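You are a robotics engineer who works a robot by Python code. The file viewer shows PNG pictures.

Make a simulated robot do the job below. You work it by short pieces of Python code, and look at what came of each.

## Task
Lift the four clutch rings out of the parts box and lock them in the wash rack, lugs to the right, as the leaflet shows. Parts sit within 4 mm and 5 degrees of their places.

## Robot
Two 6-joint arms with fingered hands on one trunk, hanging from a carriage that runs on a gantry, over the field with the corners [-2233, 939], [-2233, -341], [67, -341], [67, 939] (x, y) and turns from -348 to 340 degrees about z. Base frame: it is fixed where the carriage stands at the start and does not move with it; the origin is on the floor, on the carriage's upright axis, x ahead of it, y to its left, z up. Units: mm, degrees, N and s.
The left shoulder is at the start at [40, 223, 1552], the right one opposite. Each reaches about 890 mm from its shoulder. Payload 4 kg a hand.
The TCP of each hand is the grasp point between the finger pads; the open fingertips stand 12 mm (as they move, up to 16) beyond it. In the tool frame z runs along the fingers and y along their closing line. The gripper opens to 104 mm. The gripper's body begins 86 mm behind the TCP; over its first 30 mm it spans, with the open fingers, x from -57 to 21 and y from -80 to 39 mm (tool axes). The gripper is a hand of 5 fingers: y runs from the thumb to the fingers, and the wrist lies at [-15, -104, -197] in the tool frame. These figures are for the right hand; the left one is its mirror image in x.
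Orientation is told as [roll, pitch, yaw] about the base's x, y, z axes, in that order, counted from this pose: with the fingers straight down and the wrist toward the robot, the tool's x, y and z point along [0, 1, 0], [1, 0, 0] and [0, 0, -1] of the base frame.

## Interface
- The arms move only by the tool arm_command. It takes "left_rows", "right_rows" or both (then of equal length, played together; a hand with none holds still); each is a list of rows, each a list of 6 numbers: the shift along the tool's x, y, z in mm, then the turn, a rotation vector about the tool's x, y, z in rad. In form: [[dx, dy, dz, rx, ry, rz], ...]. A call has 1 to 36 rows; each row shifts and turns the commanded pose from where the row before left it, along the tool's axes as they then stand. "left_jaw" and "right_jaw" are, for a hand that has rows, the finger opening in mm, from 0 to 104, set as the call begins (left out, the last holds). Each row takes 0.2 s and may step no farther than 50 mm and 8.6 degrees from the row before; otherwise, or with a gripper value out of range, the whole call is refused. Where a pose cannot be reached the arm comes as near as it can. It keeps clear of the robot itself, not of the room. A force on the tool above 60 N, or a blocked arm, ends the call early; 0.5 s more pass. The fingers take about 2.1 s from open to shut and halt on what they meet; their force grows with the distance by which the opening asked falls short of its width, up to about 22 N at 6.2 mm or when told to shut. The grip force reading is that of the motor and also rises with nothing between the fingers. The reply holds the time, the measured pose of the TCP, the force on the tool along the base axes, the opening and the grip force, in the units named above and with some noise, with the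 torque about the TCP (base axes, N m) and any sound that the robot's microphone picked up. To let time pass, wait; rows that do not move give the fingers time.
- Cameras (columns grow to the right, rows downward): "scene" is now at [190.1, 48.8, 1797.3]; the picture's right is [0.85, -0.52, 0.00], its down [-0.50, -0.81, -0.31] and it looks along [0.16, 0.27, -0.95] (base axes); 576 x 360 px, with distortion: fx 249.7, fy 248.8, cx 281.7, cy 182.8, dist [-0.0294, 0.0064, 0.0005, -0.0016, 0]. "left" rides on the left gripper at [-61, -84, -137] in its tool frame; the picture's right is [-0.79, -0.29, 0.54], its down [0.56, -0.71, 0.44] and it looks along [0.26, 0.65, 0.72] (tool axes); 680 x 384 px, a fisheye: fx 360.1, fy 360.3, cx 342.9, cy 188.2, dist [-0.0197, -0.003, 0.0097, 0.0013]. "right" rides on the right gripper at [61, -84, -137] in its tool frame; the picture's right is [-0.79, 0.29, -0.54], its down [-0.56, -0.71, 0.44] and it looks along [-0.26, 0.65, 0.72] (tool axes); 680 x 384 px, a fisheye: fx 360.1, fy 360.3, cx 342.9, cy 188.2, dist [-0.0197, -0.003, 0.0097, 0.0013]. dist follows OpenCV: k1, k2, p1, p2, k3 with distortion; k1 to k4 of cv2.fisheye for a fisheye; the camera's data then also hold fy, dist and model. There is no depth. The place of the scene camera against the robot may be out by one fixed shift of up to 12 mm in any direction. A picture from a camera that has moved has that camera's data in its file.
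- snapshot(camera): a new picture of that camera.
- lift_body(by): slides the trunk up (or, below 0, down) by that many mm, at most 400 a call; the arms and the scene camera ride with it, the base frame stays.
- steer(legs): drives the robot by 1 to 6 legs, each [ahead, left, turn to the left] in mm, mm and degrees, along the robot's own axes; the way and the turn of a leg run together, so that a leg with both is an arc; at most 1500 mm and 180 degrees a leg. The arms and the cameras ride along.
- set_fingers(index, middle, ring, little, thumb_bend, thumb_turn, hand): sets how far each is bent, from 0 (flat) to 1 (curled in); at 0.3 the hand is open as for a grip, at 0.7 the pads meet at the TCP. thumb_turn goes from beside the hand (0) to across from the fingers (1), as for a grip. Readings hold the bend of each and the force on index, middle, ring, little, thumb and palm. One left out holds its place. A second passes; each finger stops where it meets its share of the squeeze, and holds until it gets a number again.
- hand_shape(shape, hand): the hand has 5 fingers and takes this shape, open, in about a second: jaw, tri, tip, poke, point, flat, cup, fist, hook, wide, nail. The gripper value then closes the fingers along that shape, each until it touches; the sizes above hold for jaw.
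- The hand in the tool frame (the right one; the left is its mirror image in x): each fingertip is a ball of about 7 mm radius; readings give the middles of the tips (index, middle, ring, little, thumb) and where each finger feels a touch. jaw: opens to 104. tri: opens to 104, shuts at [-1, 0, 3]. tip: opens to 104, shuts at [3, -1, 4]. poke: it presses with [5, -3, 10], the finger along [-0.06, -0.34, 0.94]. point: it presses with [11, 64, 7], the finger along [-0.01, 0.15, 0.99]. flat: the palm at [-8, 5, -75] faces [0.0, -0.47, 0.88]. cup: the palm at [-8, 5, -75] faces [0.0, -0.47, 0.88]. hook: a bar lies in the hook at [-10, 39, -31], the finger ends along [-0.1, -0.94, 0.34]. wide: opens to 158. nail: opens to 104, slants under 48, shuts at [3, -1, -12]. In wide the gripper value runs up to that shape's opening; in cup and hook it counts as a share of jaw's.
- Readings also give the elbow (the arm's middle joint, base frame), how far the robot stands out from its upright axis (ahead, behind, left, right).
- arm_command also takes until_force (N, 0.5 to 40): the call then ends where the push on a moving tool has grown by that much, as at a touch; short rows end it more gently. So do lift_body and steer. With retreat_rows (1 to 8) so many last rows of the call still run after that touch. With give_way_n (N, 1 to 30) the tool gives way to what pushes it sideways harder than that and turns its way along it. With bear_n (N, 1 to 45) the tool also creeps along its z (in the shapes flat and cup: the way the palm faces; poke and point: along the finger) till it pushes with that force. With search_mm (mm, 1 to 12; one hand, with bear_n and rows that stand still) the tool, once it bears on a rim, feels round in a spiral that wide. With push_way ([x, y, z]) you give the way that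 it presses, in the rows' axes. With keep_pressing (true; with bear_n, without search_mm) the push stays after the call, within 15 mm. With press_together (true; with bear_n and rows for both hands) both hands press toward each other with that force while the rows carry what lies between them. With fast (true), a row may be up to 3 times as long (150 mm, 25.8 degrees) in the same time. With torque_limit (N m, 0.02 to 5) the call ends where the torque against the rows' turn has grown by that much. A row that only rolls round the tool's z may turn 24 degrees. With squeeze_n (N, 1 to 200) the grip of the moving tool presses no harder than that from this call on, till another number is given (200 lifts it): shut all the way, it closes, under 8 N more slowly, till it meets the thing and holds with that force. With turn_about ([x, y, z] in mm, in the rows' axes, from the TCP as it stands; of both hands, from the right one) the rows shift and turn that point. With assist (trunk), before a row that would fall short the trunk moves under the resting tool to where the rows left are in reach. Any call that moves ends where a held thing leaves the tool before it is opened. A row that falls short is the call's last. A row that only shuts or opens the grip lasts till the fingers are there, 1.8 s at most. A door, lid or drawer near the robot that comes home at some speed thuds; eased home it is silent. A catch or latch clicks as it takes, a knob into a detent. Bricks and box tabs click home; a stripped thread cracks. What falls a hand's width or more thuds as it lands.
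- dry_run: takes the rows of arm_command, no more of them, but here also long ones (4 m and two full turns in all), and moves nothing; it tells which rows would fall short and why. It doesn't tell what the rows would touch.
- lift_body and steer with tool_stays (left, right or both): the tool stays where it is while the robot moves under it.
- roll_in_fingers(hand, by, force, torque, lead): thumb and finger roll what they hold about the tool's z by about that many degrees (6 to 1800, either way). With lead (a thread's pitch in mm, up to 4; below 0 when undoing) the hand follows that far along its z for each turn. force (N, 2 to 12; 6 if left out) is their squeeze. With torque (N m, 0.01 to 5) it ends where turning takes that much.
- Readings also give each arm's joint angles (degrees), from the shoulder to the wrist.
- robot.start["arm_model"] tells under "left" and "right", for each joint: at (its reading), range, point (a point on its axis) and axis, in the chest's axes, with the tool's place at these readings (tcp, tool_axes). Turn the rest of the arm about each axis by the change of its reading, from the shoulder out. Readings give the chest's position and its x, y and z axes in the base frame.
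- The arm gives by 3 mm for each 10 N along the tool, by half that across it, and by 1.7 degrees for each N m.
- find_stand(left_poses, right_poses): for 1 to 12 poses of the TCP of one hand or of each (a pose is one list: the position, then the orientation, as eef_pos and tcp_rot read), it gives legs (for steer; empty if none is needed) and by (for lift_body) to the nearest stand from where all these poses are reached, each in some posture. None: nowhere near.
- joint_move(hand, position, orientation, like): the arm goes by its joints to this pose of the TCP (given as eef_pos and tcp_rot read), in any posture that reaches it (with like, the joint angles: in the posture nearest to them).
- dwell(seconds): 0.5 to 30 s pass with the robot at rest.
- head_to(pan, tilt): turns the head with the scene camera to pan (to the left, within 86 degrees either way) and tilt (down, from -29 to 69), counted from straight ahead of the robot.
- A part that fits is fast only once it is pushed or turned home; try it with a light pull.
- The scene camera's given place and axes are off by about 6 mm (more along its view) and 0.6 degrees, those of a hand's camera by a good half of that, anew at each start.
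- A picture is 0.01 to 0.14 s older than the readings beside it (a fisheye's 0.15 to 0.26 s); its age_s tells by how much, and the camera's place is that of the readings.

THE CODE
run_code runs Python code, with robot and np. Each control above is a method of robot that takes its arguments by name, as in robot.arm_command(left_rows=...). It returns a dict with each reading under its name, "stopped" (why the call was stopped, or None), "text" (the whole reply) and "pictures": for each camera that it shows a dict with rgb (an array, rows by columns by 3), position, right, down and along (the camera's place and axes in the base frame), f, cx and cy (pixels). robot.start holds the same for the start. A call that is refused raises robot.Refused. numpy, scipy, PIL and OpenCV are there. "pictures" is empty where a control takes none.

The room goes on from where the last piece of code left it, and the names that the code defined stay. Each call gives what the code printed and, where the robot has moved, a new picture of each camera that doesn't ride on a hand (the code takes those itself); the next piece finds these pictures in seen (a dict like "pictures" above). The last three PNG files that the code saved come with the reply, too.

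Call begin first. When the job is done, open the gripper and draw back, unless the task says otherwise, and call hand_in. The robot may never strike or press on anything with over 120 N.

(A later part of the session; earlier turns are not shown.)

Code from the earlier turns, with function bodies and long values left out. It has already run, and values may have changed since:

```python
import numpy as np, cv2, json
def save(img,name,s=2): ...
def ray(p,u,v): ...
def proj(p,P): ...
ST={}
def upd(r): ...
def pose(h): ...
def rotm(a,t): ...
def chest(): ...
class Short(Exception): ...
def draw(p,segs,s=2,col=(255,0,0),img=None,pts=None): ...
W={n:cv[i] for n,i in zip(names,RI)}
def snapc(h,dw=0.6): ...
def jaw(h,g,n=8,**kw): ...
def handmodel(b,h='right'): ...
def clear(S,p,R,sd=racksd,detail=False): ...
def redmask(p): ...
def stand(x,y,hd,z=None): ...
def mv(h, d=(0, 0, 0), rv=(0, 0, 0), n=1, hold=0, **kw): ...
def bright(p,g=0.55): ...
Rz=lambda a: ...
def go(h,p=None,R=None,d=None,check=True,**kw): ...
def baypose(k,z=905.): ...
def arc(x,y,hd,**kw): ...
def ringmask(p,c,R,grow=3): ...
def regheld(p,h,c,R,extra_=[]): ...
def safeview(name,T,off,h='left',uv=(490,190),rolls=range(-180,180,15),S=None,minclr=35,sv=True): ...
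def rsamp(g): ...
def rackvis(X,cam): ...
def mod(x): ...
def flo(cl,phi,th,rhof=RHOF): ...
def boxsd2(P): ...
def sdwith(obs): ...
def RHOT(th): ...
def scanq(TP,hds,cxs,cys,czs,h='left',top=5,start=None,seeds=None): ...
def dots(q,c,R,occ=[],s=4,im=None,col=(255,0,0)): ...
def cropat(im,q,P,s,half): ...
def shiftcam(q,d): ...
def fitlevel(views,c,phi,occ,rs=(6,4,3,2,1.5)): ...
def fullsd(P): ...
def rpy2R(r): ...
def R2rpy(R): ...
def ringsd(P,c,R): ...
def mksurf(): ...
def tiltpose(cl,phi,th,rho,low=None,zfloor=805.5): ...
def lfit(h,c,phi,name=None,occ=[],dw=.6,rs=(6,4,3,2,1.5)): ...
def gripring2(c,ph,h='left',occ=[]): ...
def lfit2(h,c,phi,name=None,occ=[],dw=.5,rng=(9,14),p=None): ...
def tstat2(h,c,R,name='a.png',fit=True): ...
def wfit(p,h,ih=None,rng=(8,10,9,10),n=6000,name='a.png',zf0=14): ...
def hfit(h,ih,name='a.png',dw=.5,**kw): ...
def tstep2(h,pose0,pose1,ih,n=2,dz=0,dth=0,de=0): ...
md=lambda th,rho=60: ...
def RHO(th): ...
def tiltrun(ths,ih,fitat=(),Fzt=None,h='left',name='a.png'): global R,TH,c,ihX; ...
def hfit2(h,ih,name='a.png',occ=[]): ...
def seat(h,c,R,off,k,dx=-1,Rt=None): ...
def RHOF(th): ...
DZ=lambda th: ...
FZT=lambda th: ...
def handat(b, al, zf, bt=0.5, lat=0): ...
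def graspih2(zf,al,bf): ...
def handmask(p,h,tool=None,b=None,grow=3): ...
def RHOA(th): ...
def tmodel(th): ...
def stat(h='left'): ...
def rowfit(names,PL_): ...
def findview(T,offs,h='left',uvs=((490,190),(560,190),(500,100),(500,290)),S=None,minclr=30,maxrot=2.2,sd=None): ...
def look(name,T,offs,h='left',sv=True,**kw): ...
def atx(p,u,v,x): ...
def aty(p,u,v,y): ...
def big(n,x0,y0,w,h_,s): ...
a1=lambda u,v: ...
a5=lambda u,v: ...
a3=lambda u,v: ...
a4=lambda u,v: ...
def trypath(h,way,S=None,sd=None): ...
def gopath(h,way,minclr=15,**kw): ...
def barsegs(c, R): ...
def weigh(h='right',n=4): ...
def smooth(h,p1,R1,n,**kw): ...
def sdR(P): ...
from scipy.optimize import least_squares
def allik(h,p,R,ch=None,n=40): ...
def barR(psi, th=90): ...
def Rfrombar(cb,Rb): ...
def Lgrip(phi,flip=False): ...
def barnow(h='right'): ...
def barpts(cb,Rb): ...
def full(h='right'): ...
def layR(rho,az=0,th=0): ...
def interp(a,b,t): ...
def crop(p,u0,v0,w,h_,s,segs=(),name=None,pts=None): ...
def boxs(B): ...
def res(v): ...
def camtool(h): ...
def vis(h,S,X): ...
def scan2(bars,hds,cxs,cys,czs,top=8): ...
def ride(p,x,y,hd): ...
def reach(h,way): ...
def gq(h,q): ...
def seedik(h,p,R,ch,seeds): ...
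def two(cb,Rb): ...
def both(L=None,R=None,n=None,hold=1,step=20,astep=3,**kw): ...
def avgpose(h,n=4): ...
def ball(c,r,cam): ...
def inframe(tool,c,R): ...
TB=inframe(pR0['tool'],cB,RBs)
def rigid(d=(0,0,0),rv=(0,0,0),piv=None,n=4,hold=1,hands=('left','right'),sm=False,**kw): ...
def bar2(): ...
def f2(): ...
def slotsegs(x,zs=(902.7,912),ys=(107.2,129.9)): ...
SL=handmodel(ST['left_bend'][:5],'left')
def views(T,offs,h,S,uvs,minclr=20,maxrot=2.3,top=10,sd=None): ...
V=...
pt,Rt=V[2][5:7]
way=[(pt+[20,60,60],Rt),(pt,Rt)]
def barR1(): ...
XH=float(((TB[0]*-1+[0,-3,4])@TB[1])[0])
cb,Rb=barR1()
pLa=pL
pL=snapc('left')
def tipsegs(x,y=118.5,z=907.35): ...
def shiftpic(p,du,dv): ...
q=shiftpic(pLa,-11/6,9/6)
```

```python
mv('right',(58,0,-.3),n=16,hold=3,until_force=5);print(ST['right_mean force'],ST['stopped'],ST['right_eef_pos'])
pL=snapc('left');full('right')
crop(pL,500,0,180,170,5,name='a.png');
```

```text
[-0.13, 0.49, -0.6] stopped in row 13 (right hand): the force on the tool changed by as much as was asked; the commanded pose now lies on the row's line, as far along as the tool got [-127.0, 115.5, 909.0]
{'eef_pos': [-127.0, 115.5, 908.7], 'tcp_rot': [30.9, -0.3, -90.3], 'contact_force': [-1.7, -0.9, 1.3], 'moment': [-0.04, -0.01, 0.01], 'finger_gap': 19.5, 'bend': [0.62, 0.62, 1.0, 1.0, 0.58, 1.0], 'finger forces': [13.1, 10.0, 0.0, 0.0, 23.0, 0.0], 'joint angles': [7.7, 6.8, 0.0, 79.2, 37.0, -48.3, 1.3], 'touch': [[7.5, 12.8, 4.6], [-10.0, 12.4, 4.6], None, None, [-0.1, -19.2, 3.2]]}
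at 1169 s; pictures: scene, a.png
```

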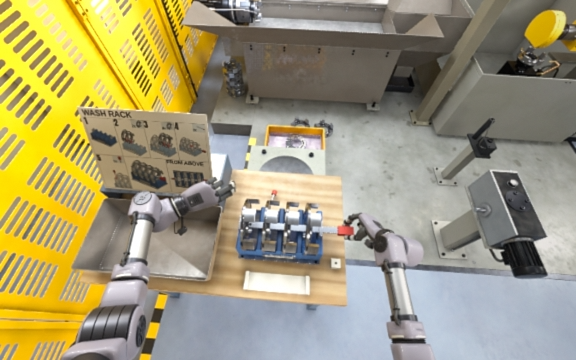

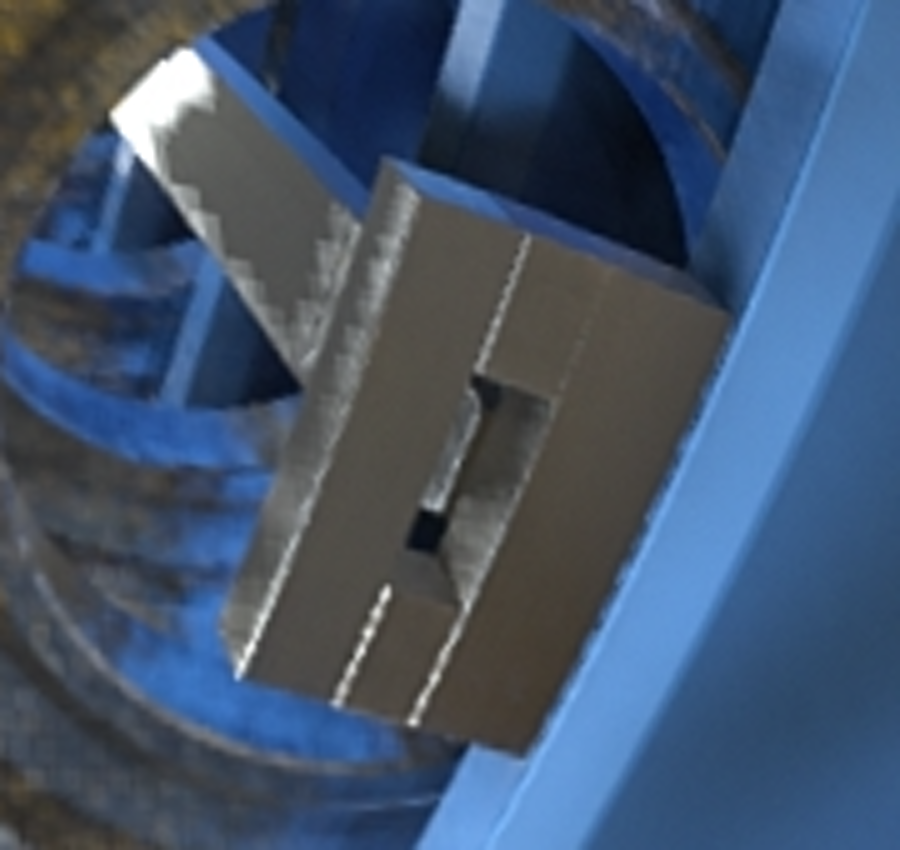

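```python
q=shiftpic(pLa,-11/6,9/6);q['rgb']=pL['rgb']
crop(q,560,55,70,80,12,tipsegs(237)+slotsegs(243.9)[:1]+slotsegs(235.6)[:1],name='a.png');crop(q,560,55,70,80,12,name='b.png')
upd(robot.dwell(seconds=1));print(ST['right_mean force'])
```

```text
[-1.76, -0.18, 0.83]
at 1170 s; pictures: scene, a.png, b.png
```

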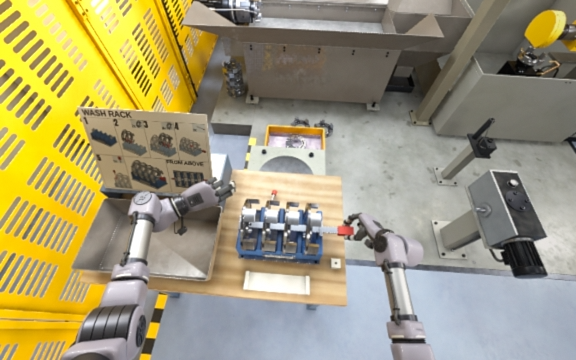

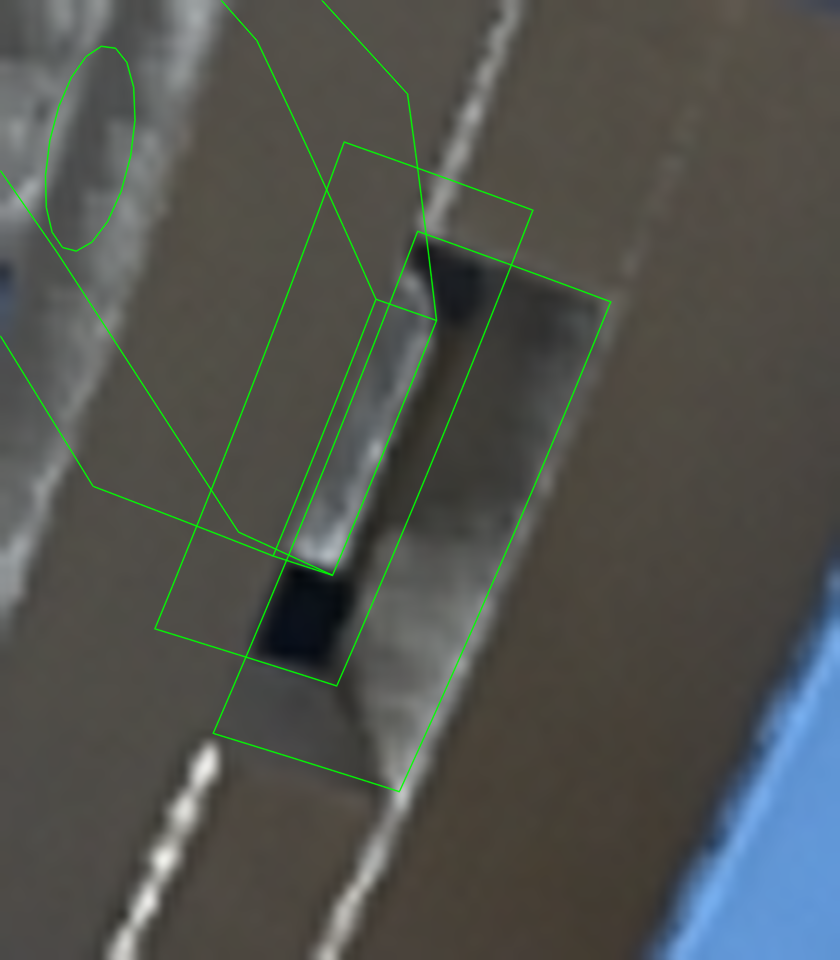

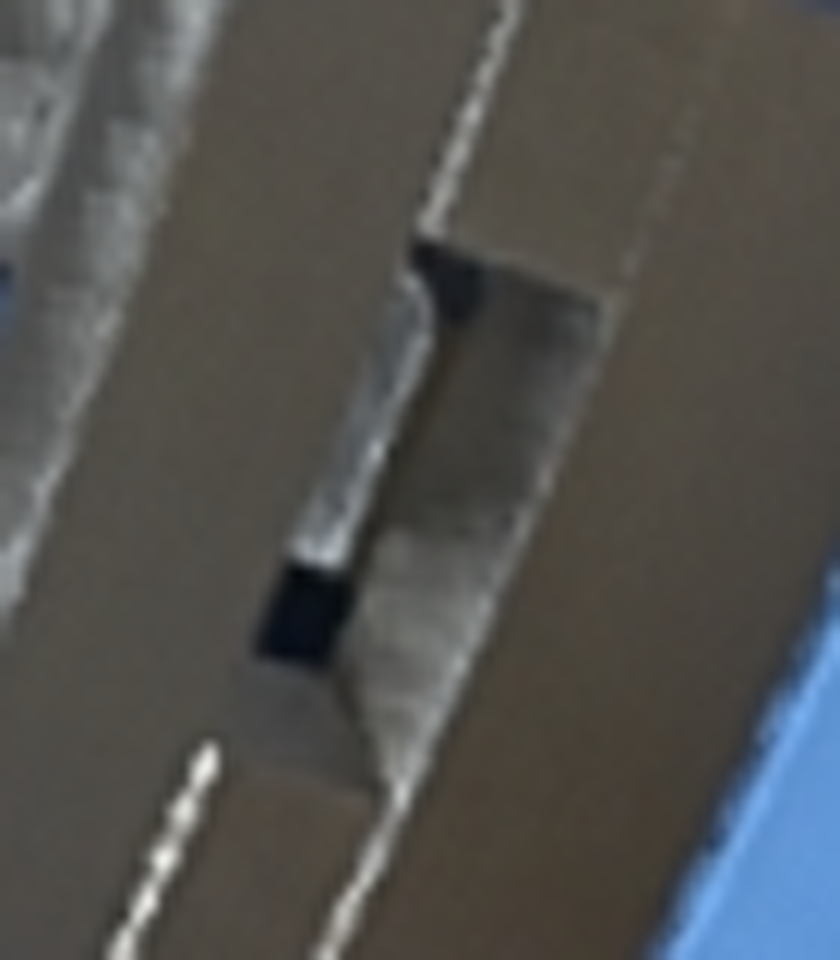

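```python
for k in range(4):
    mv('right',(5,0,0),n=2,hold=2,until_force=8);print(ST['right_mean force'],ST['right_contact_force'],ST['stopped'],ST['right_eef_pos'])
    if ST['stopped']: break
pL=snapc('left');crop(pL,500,0,180,170,5,name='a.png');
```

```text
[-1.47, 0.2, 0.6] [-1.4, 0.7, -0.1] None [-121.6, 117.1, 909.5]
[-1.52, -0.06, -0.72] [-1.3, 0.0, 0.2] None [-118.1, 115.5, 909.1]
[-0.66, 0.25, -0.71] [-1.0, 0.9, -0.1] None [-110.8, 116.1, 909.5]
[-1.43, 0.0, -0.81] [-1.1, -0.5, -1.3] None [-107.1, 115.9, 908.5]
at 1175 s; pictures: scene, a.png
```

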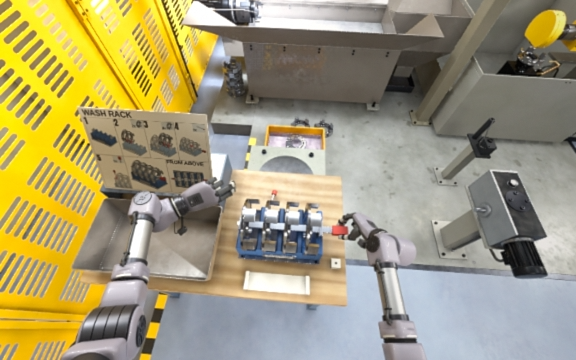

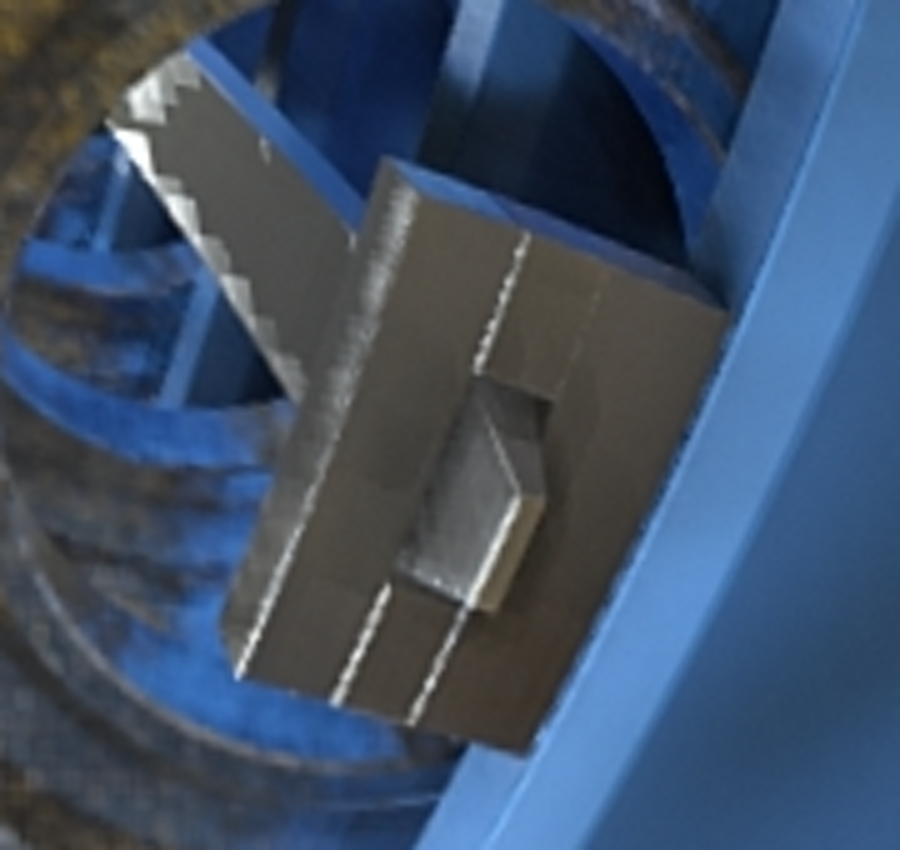

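```python
SR=handmodel(ST['right_bend'][:5],'right');p,R=pose('right');print(clear(SR,p+[34,0,0],R,fullsd,True),reach('right',[(p+[40,0,0],R)])[0])
mv('right',(24,0,0),n=8,hold=2,until_force=9);print(ST['right_mean force'],ST['stopped'],ST['right_eef_pos'])
for k in range(8):
    mv('right',(2.5,0,0),n=1,hold=3,until_force=9);print(ST['right_mean force'],ST['stopped'],ST['right_eef_pos'])
    if ST['stopped'] or ST['right_mean force'][0]<-5: break
pL=snapc('left');pR=snapc('right',0);crop(pL,500,0,180,170,5,tipsegs(290.7,z=906.6),name='a.png');save(bright(pR)['rgb'],'r.png',2)
```

```text
{'index': 17.6, 'middle': 31.7, 'ring': 65.8, 'little': 85.1, 'thumb': 23.0, 'palm': 68.0, 'wrist': 101.7} True
[-0.94, -0.03, -0.44] None [-82.0, 116.5, 908.2]
[-1.33, -0.11, -0.49] None [-80.4, 115.9, 909.1]
[-0.98, 0.56, -0.1] None [-78.2, 115.5, 908.5]
[-1.53, -0.31, -0.44] None [-74.9, 116.3, 908.7]
[-1.21, -0.16, -0.48] None [-72.5, 117.0, 908.3]
[-4.37, 0.84, -0.32] None [-72.1, 117.0, 908.4]
[-7.03, 1.05, -0.07] None [-72.0, 116.8, 908.4]
at 1184 s; pictures: scene, a.png, r.png
```

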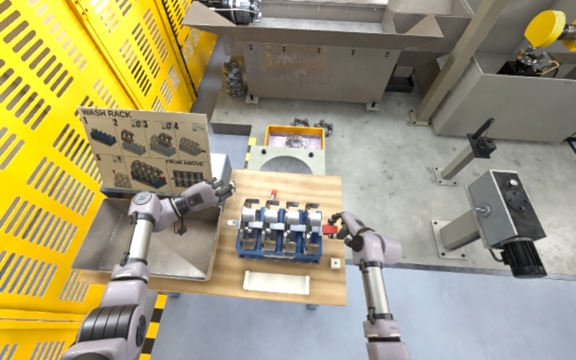

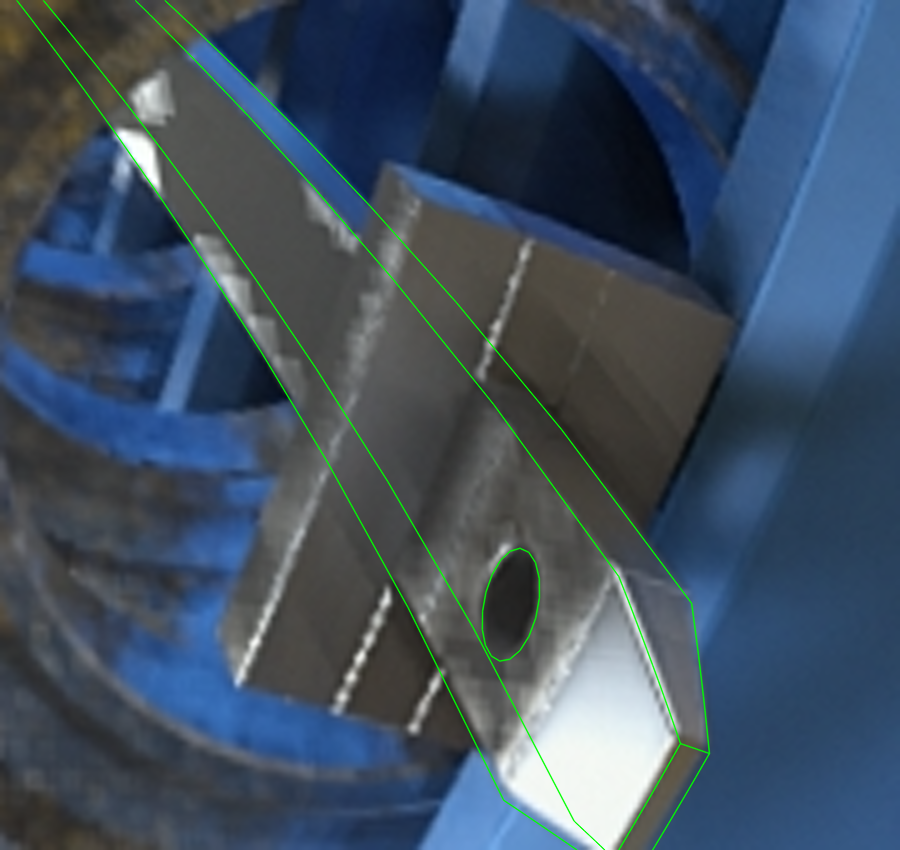

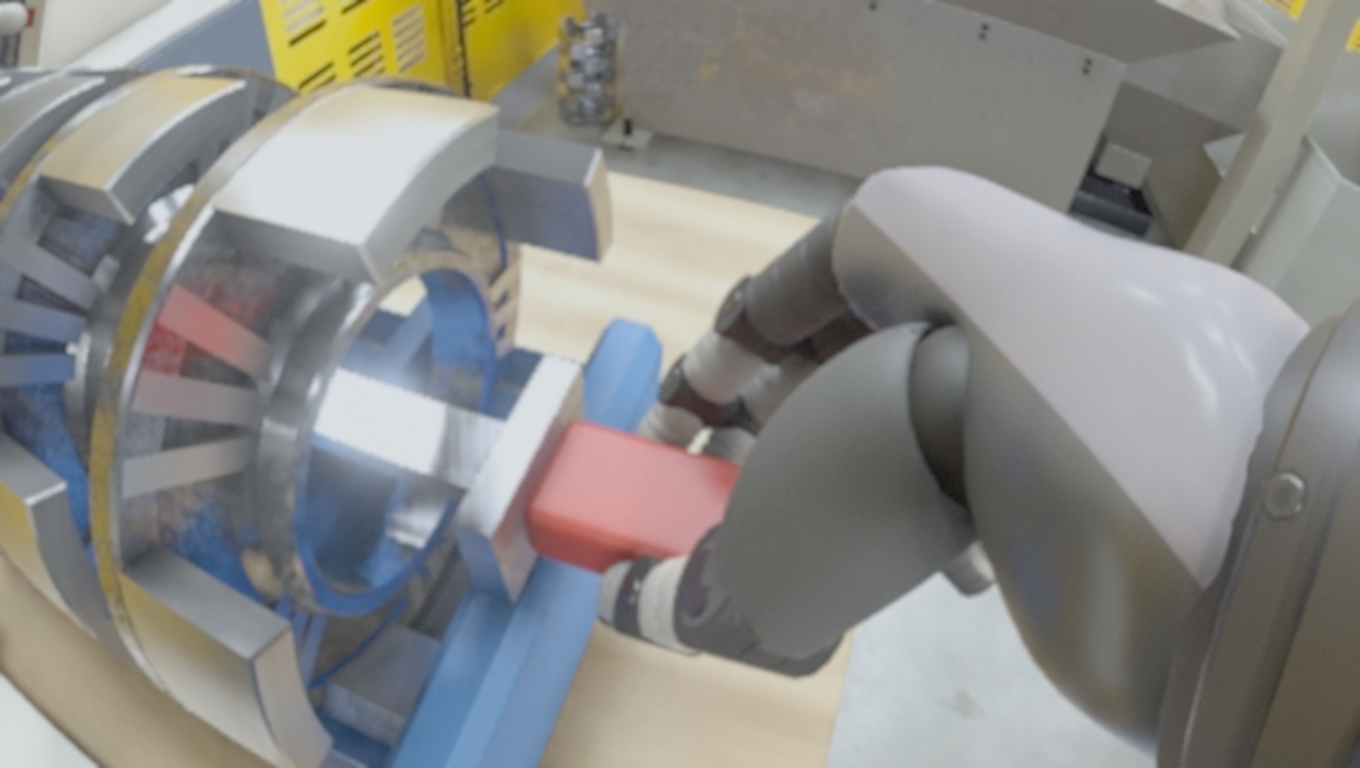

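```python
mv('right',(-1.5,0,0),n=1,hold=2);print(ST['right_mean force'])
jaw('right',56,n=6);print(ST['right_finger forces'],ST['right_mean force'])
p,R=pose('right');go('right',p-R[:,2]*45,R,step=12,quiet=True);go('right',p+[-70,30,140],R)
pL=snapc('left');crop(pL,500,0,180,190,5,tipsegs(290.7,z=906.6),name='a.png')
```

```text
[-5.98, 0.12, -1.18]
[0.0, 0.0, 0.0, 0.0, 0.0, 0.0] [-0.47, -0.03, -0.08]
right pos [-142.7, 144.0, 1047.7] rot [30.9, -0.4, -90.4] F [-0.2, -0.3, -0.4] M [0.02, 0.03, 0.01] gap 56.0 gf 0.0 J [1.5, 13.1, 0.0, 109.3, 33.5, -67.3, 19.2] stopped None
at 1191 s; pictures: scene, a.png
```

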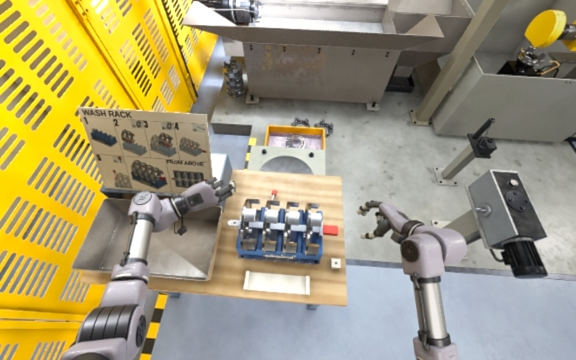

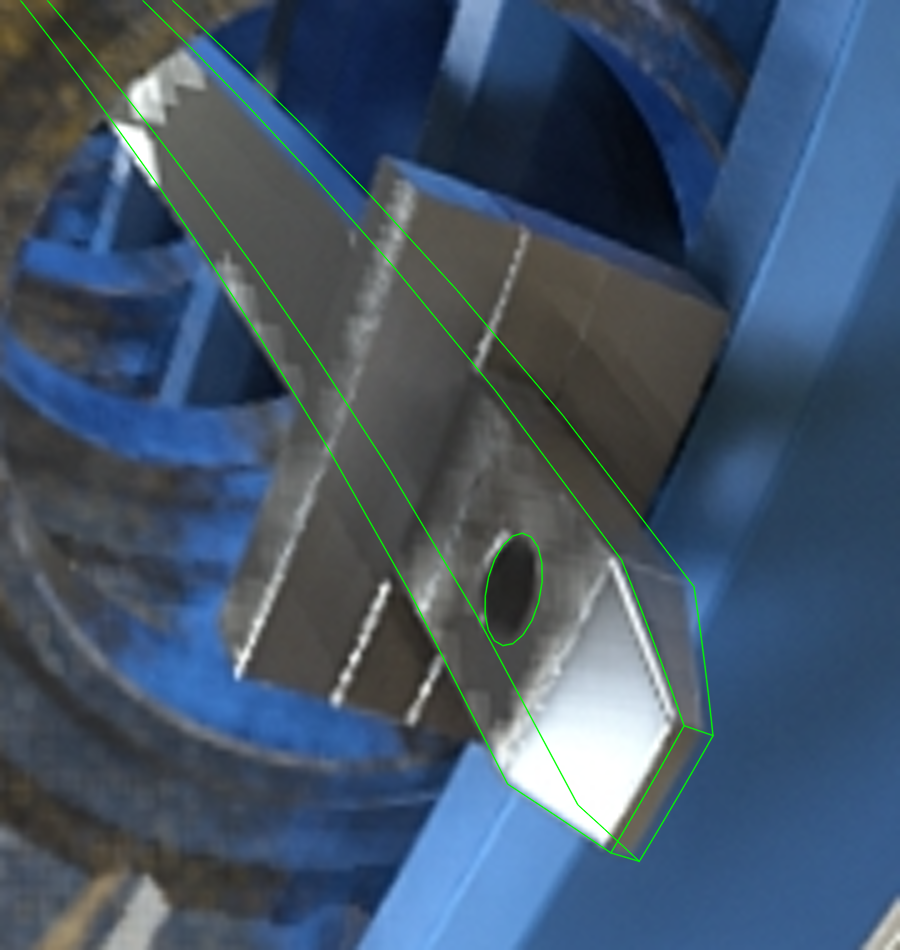

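```python
upd(robot.hand_shape(shape='tip',hand='right'));jaw('right',36,n=5);print(ST['right_bend'],ST['right_fingertips'])
SP=handmodel(ST['right_bend'][:5],'right')
HOLE=np.array([264.0,118.5,910.5]);PH=np.array([140,-73,810.]);az=74
def barsd(P):
    d=np.abs(P-[124.5,118.5,906.6])-[166.2,10.85,3.9];a=np.linalg.norm(np.maximum(d,0),axis=1)+np.minimum(d.max(1),0)
    d=np.abs(P-[-69.6,118.5,906.6])-[28,16,9.5];return np.minimum(a,np.linalg.norm(np.maximum(d,0),axis=1)+np.minimum(d.max(1),0))
def allsd(P): return np.minimum(fullsd(P),barsd(P))
def leanR(psi,t):
    # fingers down, yaw psi, wrist leaning to the index side by t (right hand)
    R=rpy2R((0,0,psi));return R@rotm([0,1,0],np.radians(-t))
R=leanR(-90,45);print((R@[0,0,-100]).round())
for b in(30,35,40,45):
    R=leanR(az-90,-b);print(b,clear(SP,PH-R@[3,0,4],R,allsd,True))
for psi in(-90,-70,-50,-30):
  for t in(40,50):
    R=leanR(psi,t);print(psi,t,clear(SP,HOLE+[0,0,12]-R@[3,0,4],R,allsd,True))
```

```text
[0.57, 0.93, 0.95, 0.96, 0.57, 1.0] [[7.7, 23.8, 3.9], [-9.9, -4.9, -46.7], [-25.5, -7.0, -55.6], [-41.9, -10.3, -61.9], [-0.5, -26.1, 2.9]]
[71.  0. 71.]
30 {'index': 5.2, 'middle': 25.3, 'ring': 20.9, 'little': 21.3, 'thumb': 2.0, 'palm': 50.8, 'wrist': 88.4}
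35 {'index': 5.5, 'middle': 22.8, 'ring': 16.8, 'little': 15.6, 'thumb': 1.8, 'palm': 43.3, 'wrist': 80.5}
40 {'index': 5.8, 'middle': 20.0, 'ring': 12.6, 'little': 9.8, 'thumb': 1.5, 'palm': 35.4, 'wrist': 71.9}
45 {'index': 6.1, 'middle': 17.1, 'ring': 8.3, 'little': 3.9, 'thumb': 1.2, 'palm': 27.3, 'wrist': 62.6}
-90 40 {'index': 9.3, 'middle': 39.1, 'ring': 31.4, 'little': 25.6, 'thumb': 11.3, 'palm': 51.2, 'wrist': 94.0}
-90 50 {'index': 9.0, 'middle': 36.4, 'ring': 40.1, 'little': 37.4, 'thumb': 11.8, 'palm': 52.3, 'wrist': 87.8}
-70 40 {'index': 7.2, 'middle': 39.0, 'ring': 33.9, 'little': 27.8, 'thumb': 3.2, 'palm': 52.6, 'wrist': 78.6}
-70 50 {'index': 7.0, 'middle': 36.1, 'ring': 42.3, 'little': 38.9, 'thumb': 3.7, 'palm': 52.8, 'wrist': 64.2}
-50 40 {'index': 3.8, 'middle': 37.9, 'ring': 32.1, 'little': 26.2, 'thumb': -3.3, 'palm': 49.2, 'wrist': 61.4}
-50 50 {'index': 3.5, 'middle': 36.1, 'ring': 38.9, 'little': 35.4, 'thumb': -2.8, 'palm': 51.8, 'wrist': 46.9}
-30 40 {'index': 2.2, 'middle': 31.8, 'ring': 26.8, 'little': 23.5, 'thumb': -4.7, 'palm': 37.9, 'wrist': 45.9}
-30 50 {'index': 1.7, 'middle': 35.2, 'ring': 32.2, 'little': 30.2, 'thumb': -4.4, 'palm': 42.9, 'wrist': 48.7}
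at 1194 s; pictures: scene
```

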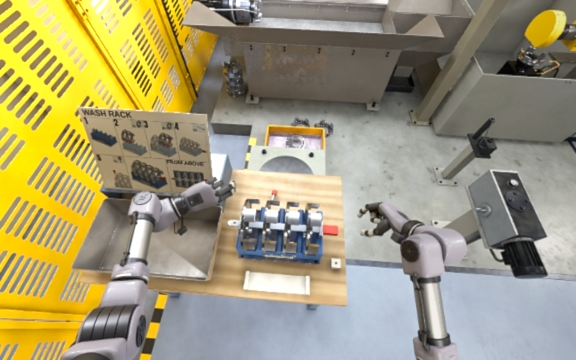

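```python
jaw('right',18,n=4);T_=[]
for i in range(4): upd(robot.dwell(seconds=.5));T_.append(np.array(ST['right_fingertips'])[[0,4]])
T_=np.mean(T_,0);print(T_,ST['right_bend']);SPc=handmodel(ST['right_bend'][:5],'right')
jaw('right',36,n=3)
PC=T_.mean(0);yy=(T_[0]-T_[1])/np.linalg.norm(T_[0]-T_[1]);zz=np.array([0,0,1.])-yy*yy[2];zz/=np.linalg.norm(zz);PF=np.c_[np.cross(yy,zz),yy,zz];print(PC,PF.round(2))
def pinch(c,psi,t):
    R=leanR(psi,t)@PF.T;return np.array(c,float)-R@PC,R
for b in(30,35,40):
    print(b,clear(SP,*pinch(PH,az-90,-b),allsd,True))
for psi in(-90,-80,-70):
  for t in(42,):
    print(psi,t,clear(SP,*pinch(HOLE+[0,0,11],psi,t),allsd,True))
p,R=pinch(PH,az-90,-36);print(p+R@[-15,-104,-197])
o=scanq([(p+[0,0,120],R),(p,R)],(0,-20,-40,-60),(-550,-450,-350,-250,-150),(50,150,250,350,450),(1400,1480),h='right',top=6,start=1,seeds=[[10,15,0,70,20,-60,0]])
p,R=pinch(HOLE+[0,0,11],-80,42);print(p+R@[-15,-104,-197])
o=scanq([(p+[0,0,110],R),(p,R)],(10,0,-15,-30,-45),(-40,60),(400,500,600,700,800),(1480,1560,1620),h='right',top=10,start=1,seeds=[[10,15,0,70,-40,-80,60]])
```

```text
[[  7.3  16.6   3.9]
 [  0.1 -16.7   2.8]] [0.63, 0.93, 0.95, 0.96, 0.65, 1.0]
[ 3.7  -0.05  3.35] [[ 0.98  0.21 -0.01]
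 [-0.21  0.98 -0.03]
 [ 0.    0.03  1.  ]]
30 {'index': 2.3, 'middle': 22.3, 'ring': 18.3, 'little': 19.5, 'thumb': 3.1, 'palm': 49.5, 'wrist': 82.6}
35 {'index': 2.2, 'middle': 19.3, 'ring': 13.8, 'little': 13.5, 'thumb': 3.2, 'palm': 41.9, 'wrist': 85.2}
40 {'index': 2.1, 'middle': 16.1, 'ring': 9.2, 'little': 7.5, 'thumb': 3.3, 'palm': 34.0, 'wrist': 77.6}
-90 42 {'index': 11.3, 'middle': 37.5, 'ring': 29.3, 'little': 25.6, 'thumb': 9.5, 'palm': 52.5, 'wrist': 86.9}
-80 42 {'index': 11.2, 'middle': 37.5, 'ring': 32.1, 'little': 26.3, 'thumb': 9.3, 'palm': 51.5, 'wrist': 84.3}
-70 42 {'index': 10.5, 'middle': 37.5, 'ring': 32.9, 'little': 26.7, 'thumb': 5.1, 'palm': 49.9, 'wrist': 71.8}
[   1.3  -150.49  971.42]
45.8 -20 -150 450 1400 [46, 55] [ -8.  45.   0.  98.  71. -49.  16.] [  1.  32.   0.  73.  73. -48.  -8.]
42.7 0 -350 350 1400 [47, 43] [ -7.  40.   0.  97.  49. -44.  41.] [  1.  29.   0.  73.  57. -36.  16.]
41.6 -20 -150 350 1480 [45, 42] [-12.  26.   0.  99.  53. -49.  13.] [ -2.  19.   0.  69.  65. -41. -14.]
38.4 -20 -250 450 1400 [52, 38] [ 12.  29.   0.  84.  58. -61.  12.] [ 20.  23.   0.  53.  64. -51. -13.]
38.0 0 -350 250 1400 [38, 40] [ -7.  24.   0. 106.  30. -53.  45.] [ -2.  17.   0.  83.  35. -38.  29.]
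36.2 -20 -250 350 1400 [42, 36] [  4.  19.   0. 100.  43. -64.  21.] [  7.  14.   0.  75.  48. -50.   3.]
[ 376.97  252.11 1065.31]
17.8 -15 60 800 1480 [18, 25] [ 14.  23.   0.  68. -37. -97.  53.] [ 21.  18.   0.  40. -42. -80.  68.]
16.8 10 60 800 1480 [17, 24] [-48.  71.   0.  96.  33. -98. 107.] [-19.  41.   0.  66.  -2. -91.  85.]
16.4 10 60 800 1560 [19, 16] [-24.  45.   0.  75.   4. -96.  87.] [ -0.  31.   0.  31. -16. -72.  86.]
13.9 -15 60 700 1560 [19, 14] [  9.  11.   0.  66. -46. -96.  62.] [ 19.   8.   0.  29. -50. -78.  82.]
13.9 -15 60 600 1560 [14, 14] [   3.   -1.    0.   75.  -57. -101.   62.] [ 10.  -1.   0.  44. -55. -88.  82.]
11.7 0 60 600 1620 [12, 19] [  -7.   10.    0.   74.  -38. -103.   78.] [  6.   7.   0.  34. -41. -83.  95.]
11.0 -15 -40 700 1480 [14, 11] [  25.    7.    0.   59.  -52. -101.   55.] [ 32.   6.   0.  26. -52. -85.  76.]
10.6 -30 60 700 1480 [11, 12] [ 20.  -3.   0.  66. -63. -94.  48.] [ 24.  -2.   0.  40. -63. -83.  68.]
9.6 10 60 700 1620 [16, 10] [-18.  29.   0.  73. -13. -99.  87.] [  4.  21.   0.  25. -26. -72.  96.]
9.3 10 -40 800 1480 [9, 25] [  -8.   48.    0.   73.    1. -106.   75.] [  8.  35.   0.  40. -16. -85.  76.]
at 1199 s; pictures: scene
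```

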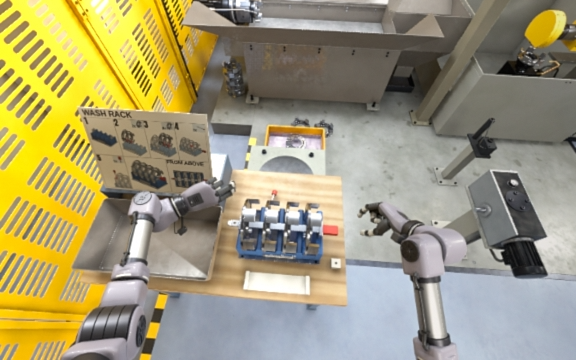

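```python
p,R=pose('left');gopath('left',[(p+[20,60,70],R),(np.array([380,300,1130.]),rpy2R((0,10,-90)))],minclr=30,S=SL)
gopath('right',[(np.array([-190,230,1130.]),rpy2R((10,0,-86)))],minclr=30,S=SP)
c0=chest()[0];x0,y0,h0=ST['robot x, y, heading']
def ridecheck(x,y,hd):
    c0=chest()[0]*[1,1,0];x0,y0,h0=ST['robot x, y, heading'];m=[]
    for t in np.linspace(0,1,12):
        Q=Rz((hd-h0)*t);c=c0+(np.array([x,y,0])-c0)*t
        m.append([clear(S,Q@(pose(h)[0]-c0)+c,Q@pose(h)[1],allsd) for h,S in(('left',SL),('right',SP))])
    print('ride',np.min(m,0).round());return np.min(m)
if ridecheck(-170,440,-20)>60:
    arc(-170,440,-20);stand(-170,440,-20,1450)
    robot.head_to(pan=-25,tilt=62)
```

```text
clr 50.6 err 0.0 jump 11 margin 8.2 [  -0.   12.    0.  135.   13. -107.    6.]
left pos [381.8, 299.1, 1130.4] rot [-0.1, 9.9, -90.0] F [-0.4, 0.5, -0.7] M [0.05, 0.05, -0.02] gap 47.4 gf 0.1 J [-0.1, 12.6, 0.0, 135.1, 13.7, -106.7, 6.1] stopped None
clr 119.4 err 0.0 jump 6 margin 8.7 [ -5.  17.   0. 135.  20. -90.  18.]
right pos [-189.9, 229.3, 1129.3] rot [10.4, -0.2, -85.8] F [0.6, -0.4, -0.9] M [0.01, 0.0, 0.0] gap 34.5 gf 0.1 J [-5.5, 18.1, 0.0, 135.5, 21.1, -89.1, 19.1] stopped None
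ride [204. 129.]
[] None [-164.5, 436.3, -20.2] 1208.7
[] None
[] None
[-171.6, 442.0, -20.3] [-170.4, 442.3, 1453.1]
left pos [296.4, 584.4, 1096.8] rot [0.0, 9.9, -24.7] F [0.3, -0.3, -0.3] M [0.01, 0.01, 0.02] gap 47.4 gf 0.0 J [-0.2, 12.5, 0.0, 134.9, 13.6, -106.5, 5.9] stopped None
right pos [122.2, 34.8, 1097.6] rot [10.4, 0.0, -20.5] F [-0.6, -0.6, 0.5] M [0.01, 0.01, 0.0] gap 34.5 gf 0.0 J [-5.6, 18.4, 0.0, 135.3, 21.5, -88.8, 19.2] stopped None
at 1213 s; pictures: scene
```

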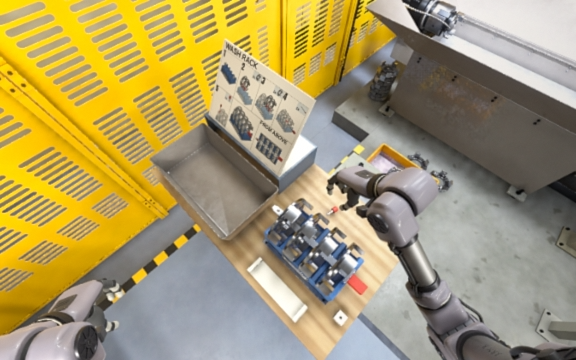

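```python
p1,R1=pinch(PH+[5,-70,45],az-90,-5)
p2,R2=pinch(PH+[-8,-30,45],az-90,-36)
print(trypath('right',[(p1+[0,0,120],R1),(p1,R1),(p2,R2)],SP,allsd),reach('right',[(p1+[0,0,120],R1),(p1,R1),(p2,R2)])[0])
gopath('right',[(p1+[0,0,120],R1),(p1,R1)],minclr=25,S=SP,sd=allsd);W['pa']=snapc('right',.8)
gopath('right',[(p2,R2)],minclr=25,S=SP,sd=allsd);W['pb']=snapc('right',.8)
for k in('pa','pb'):
    u=proj(W[k],PH[None]+[4,15,0])[0].astype(int);print(u);crop(bright(W[k]),u[0]-70,min(u[1]-55,384-110),140,110,7,name=k+'.png')
```

```text
clr 47.2 err 0.0 jump 8 margin 12.6 [  9.  31.   0.  62.  75. -50. -15.]
(np.float64(47.1872799447965), np.True_) True
clr 47.4 err 0.0 jump 7 margin 12.6 [  6.  22.   0.  73.  28. -42.   1.]
right pos [142.4, -146.2, 858.0] rot [5.3, -1.0, -28.3] F [0.2, 1.0, 0.7] M [0.01, -0.01, -0.02] gap 34.5 gf 0.0 J [5.5, 22.3, 0.0, 73.2, 27.6, -42.0, 0.6] stopped None
clr 47.2 err 0.0 jump 8 margin 47.1 [  9.  31.   0.  62.  75. -50. -15.]
right pos [129.9, -106.4, 854.3] rot [35.5, 5.8, -27.1] F [0.1, 0.0, 0.1] M [0.01, 0.03, 0.0] gap 34.5 gf 0.1 J [8.2, 30.6, 0.0, 62.9, 74.6, -50.3, -14.4] stopped None
[136 271]
[254 277]
at 1220 s; pictures: scene, pa.png, pb.png
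```

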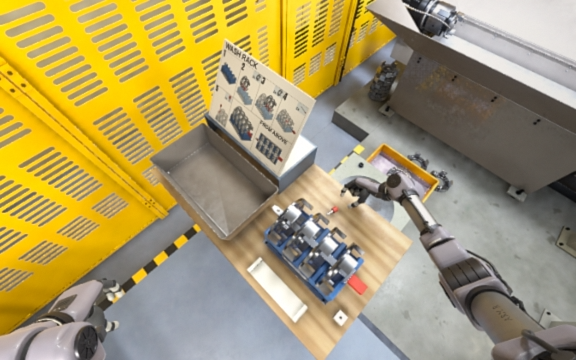

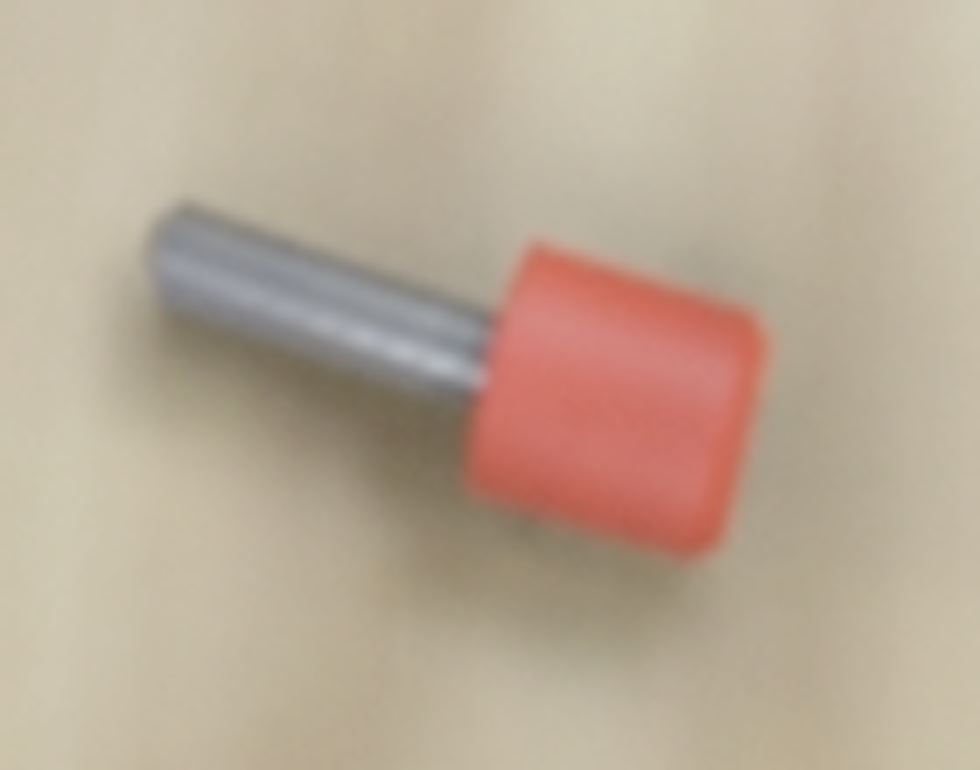

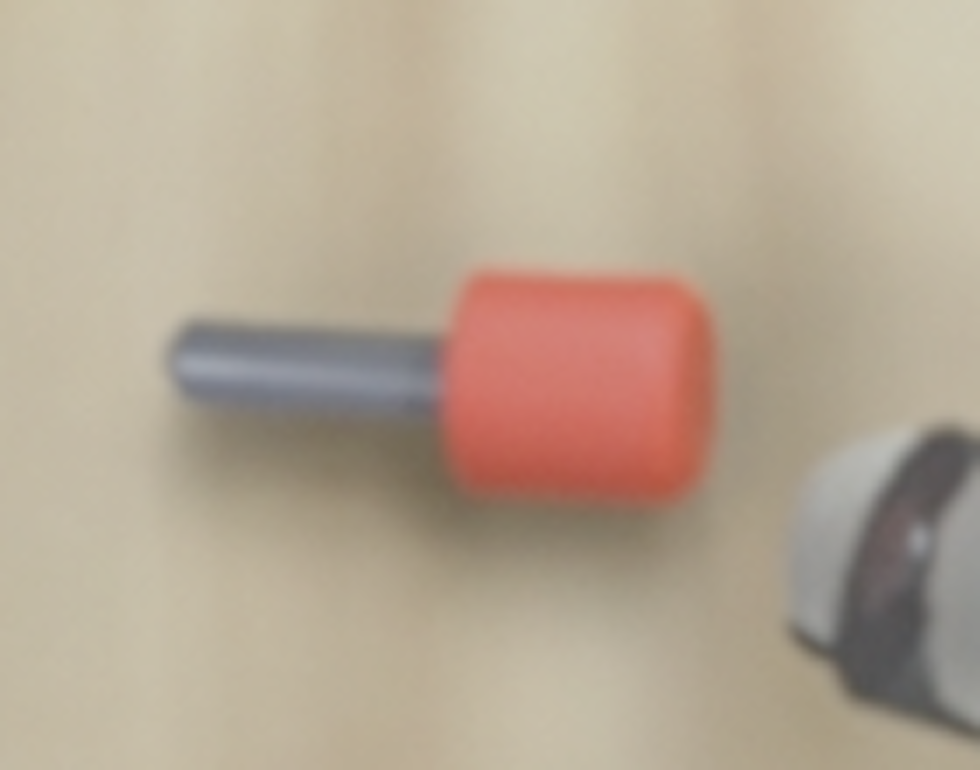

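```python
V=views(PH+[4,15,0],[(60,-40,160),(40,-90,140),(-150,-20,70)],'right',SP,((200,200),(150,260),(180,120)),minclr=28,maxrot=1.3,top=30,sd=allsd)
```

```text
at 1220 s; pictures: none, as the robot has not moved
```

```python
for dy,off,t in((45,(35,-50,60),-10),(60,(45,-40,70),-10),(-45,(-45,-40,60),-10),(75,(50,-20,70),-10)):
    p3,R3=pinch(PH+off,az-90+dy,t);c=p3+R3@[61,-84,-137];q=dict(W['pb']);cp=camtool('right');q.update(position=c,right=R3@cp['right'],down=R3@cp['down'],along=R3@cp['along'])
    print(dy,(c-PH).round(),proj(q,PH[None]).round(),trypath('right',[(p3,R3)],SP,allsd))
print(W['pa']['position']-PH,W['pb']['position']-PH)
```

```text
clr 47.9 err 0.0 jump 6 margin 31.6 [ 28.  25.   0.  47.  61. -67. -63.]
45 [-54. -44. 209.] [[198. 276.]] (np.float64(47.933792953582156), np.True_)
clr 49.1 err 0.0 jump 7 margin 9.8 [ 43.  23.   0.  25.  57. -73. -83.]
60 [-42. -57. 219.] [[199. 279.]] (np.float64(49.060193526439775), np.True_)
clr 47.1 err 0.0 jump 11 margin 36.8 [ -6.  15.   0.  86. -14. -52.  68.]
-45 [-39.  49. 209.] [[198. 288.]] (np.float64(47.121608554407544), np.True_)
clr 48.9 err 9.9 jump 8 margin 4.7 [ 47.  20.   0.  20.  52. -79. -95.]
75 [-30. -59. 219.] [[208. 288.]] (np.float64(48.94126394902105), np.False_)
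[-51.76   4.23 187.7 ] [-88.52 -31.48 197.69]
at 1220 s; pictures: none, as the robot has not moved
```

```python
p3,R3=pinch(PH+[10,-55,45],az-90,-5);R3=rotm([0,1,0],np.radians(-32))@R3
print((p3+R3@[61,-84,-137]-PH).round(),trypath('right',[(p3,R3)],SP,allsd))
try:
    gopath('right',[(p3,R3)],minclr=22,S=SP,sd=allsd);W['pc']=snapc('right',.8)
    k='pc';u=proj(W[k],PH[None]+[4,15,0])[0].astype(int);print(u);crop(bright(W[k]),u[0]-70,min(u[1]-55,384-110),140,110,7,name=k+'.png')
except Short: print('short')
```

```text
clr 36.5 err 0.0 jump 23 margin 14.1 [ -2.  31.   0.  67. 119. -17. -72.]
[-111.   25.  140.] (np.float64(36.47456000435386), np.True_)
clr 36.5 err 0.0 jump 23 margin 14.1 [ -2.  31.   0.  67. 119. -17. -72.]
right pos [144.9, -132.8, 858.4] rot [22.1, -28.3, -32.4] F [-0.1, 1.1, 0.0] M [-0.02, 0.02, 0.01] gap 34.5 gf 0.1 J [-1.9, 31.1, 0.0, 67.6, 118.4, -17.8, -70.9] stopped None
[166 321]
at 1223 s; pictures: scene, pc.png
```

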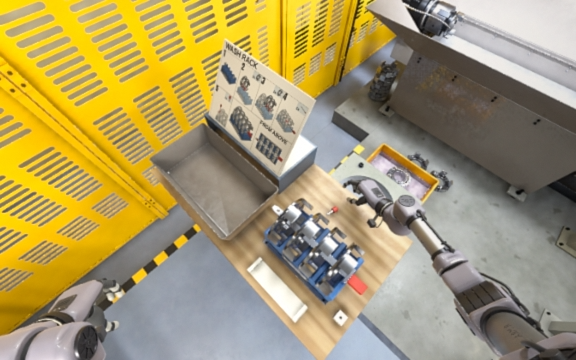

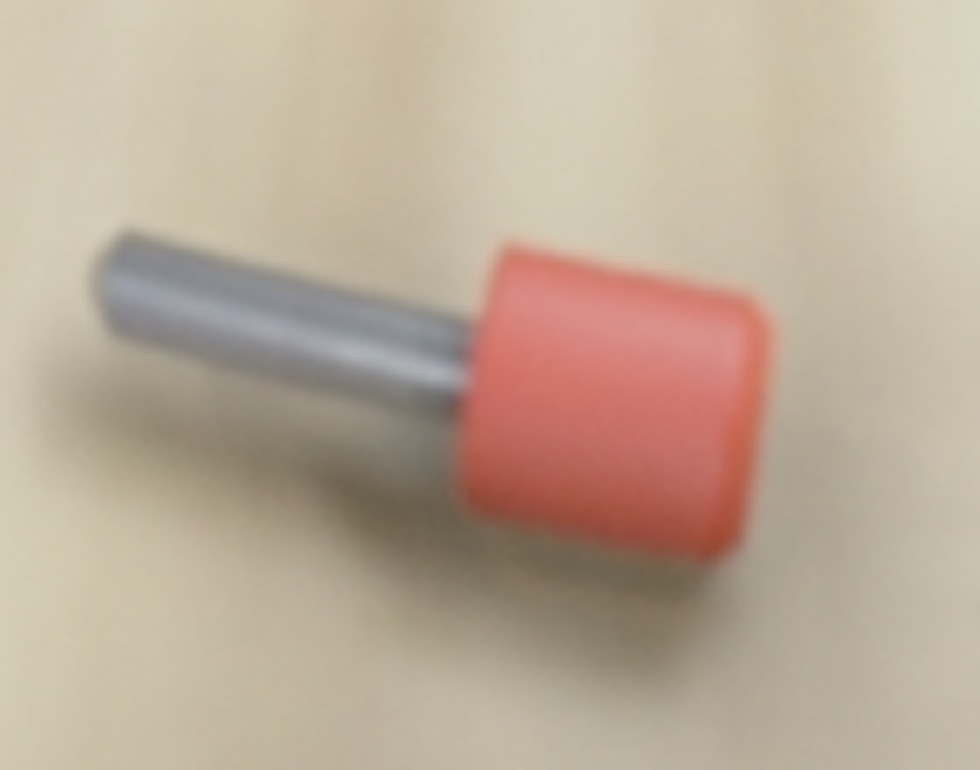

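```python
def redcont(p,u,r=45,thr=.3,s=4):
    m=redmask(p);m=cv2.resize(m,None,fx=s,fy=s,interpolation=cv2.INTER_CUBIC)
    cs,_=cv2.findContours((m>thr).astype(np.uint8),cv2.RETR_EXTERNAL,cv2.CHAIN_APPROX_NONE)
    cs=[(c[:,0,:]+.5)/s-.5 for c in cs if len(c)>60];c=min(cs,key=lambda c:np.linalg.norm(c.mean(0)-u));return c[::12]
def rays(p,U): return np.array([np.array(ray(p,*u))/np.linalg.norm(ray(p,*u)) for u in U])
def raysd(o,D,c,a,r,l0,l1,rr):
    t0=(c+a*(l0+l1)/2-o)@D.T;P=o+D[:,None,:]*(t0[:,None]+np.linspace(-22,22,89))[:,:,None]-c
    z=P@a;q=np.linalg.norm(P-z[...,None]*a,axis=2)
    d=np.stack([q-(r-rr),np.abs(z-(l0+l1)/2)-((l1-l0)/2-rr)],-1)
    return (np.linalg.norm(np.maximum(d,0),axis=2)+np.minimum(d.max(2),0)-rr).min(1)
def axv(az,el): az,el=np.radians([az,el]);return np.array([np.cos(az)*np.cos(el),np.sin(az)*np.cos(el),np.sin(el)])
MAN={'pa':[(148,255),(195,203),(180,303),(330,257),(480,310),(450,395),(300,345)],'pb':[(168,362),(200,320),(200,404),(320,328),(430,337),(420,422),(310,412)],'pc':[(92,278),(135,230),(125,335),(300,275),(460,317),(440,412),(280,375)]}
OB=[]
for k in MAN:
    u=proj(W[k],PH[None]+[4,15,0])[0].astype(int);u0,v0=u[0]-70,min(u[1]-55,274)
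    OB.append((np.array(W[k]['position']),rays(W[k],redcont(W[k],proj(W[k],PH[None])[0],thr=.31)),rays(W[k],(np.array(MAN[k])+.5)/7-.5+[u0,v0])))
def res(v):
    c=v[:3];a=axv(*v[3:5]);r=[]
    for i,(o,D1,D2) in enumerate(OB):
        oo=o+v[9+3*i:12+3*i];r+=list(raysd(oo,D1,c,a,v[5],-v[6]/2,v[6]/2,1.5))+list(2*raysd(oo,D2,c,a,v[7],0,v[8],2))
    return np.r_[r,v[9:]*.7,(c[2]-v[5]-800)*.5]
s=least_squares(res,np.r_[PH,74,0,10,20,3.75,40,np.zeros(9)],loss='soft_l1',diff_step=None,x_scale=1.0);print(s.x.round(2),np.abs(s.fun).mean())
```

```text
[143.16 -66.53 810.3   77.16   0.16  10.25  20.65   3.67  38.85  -0.69
   1.21  -0.06   0.47  -1.02  -0.29   0.18  -0.1    0.33] 0.2055491811423731
at 1223 s; pictures: none, as the robot has not moved
```

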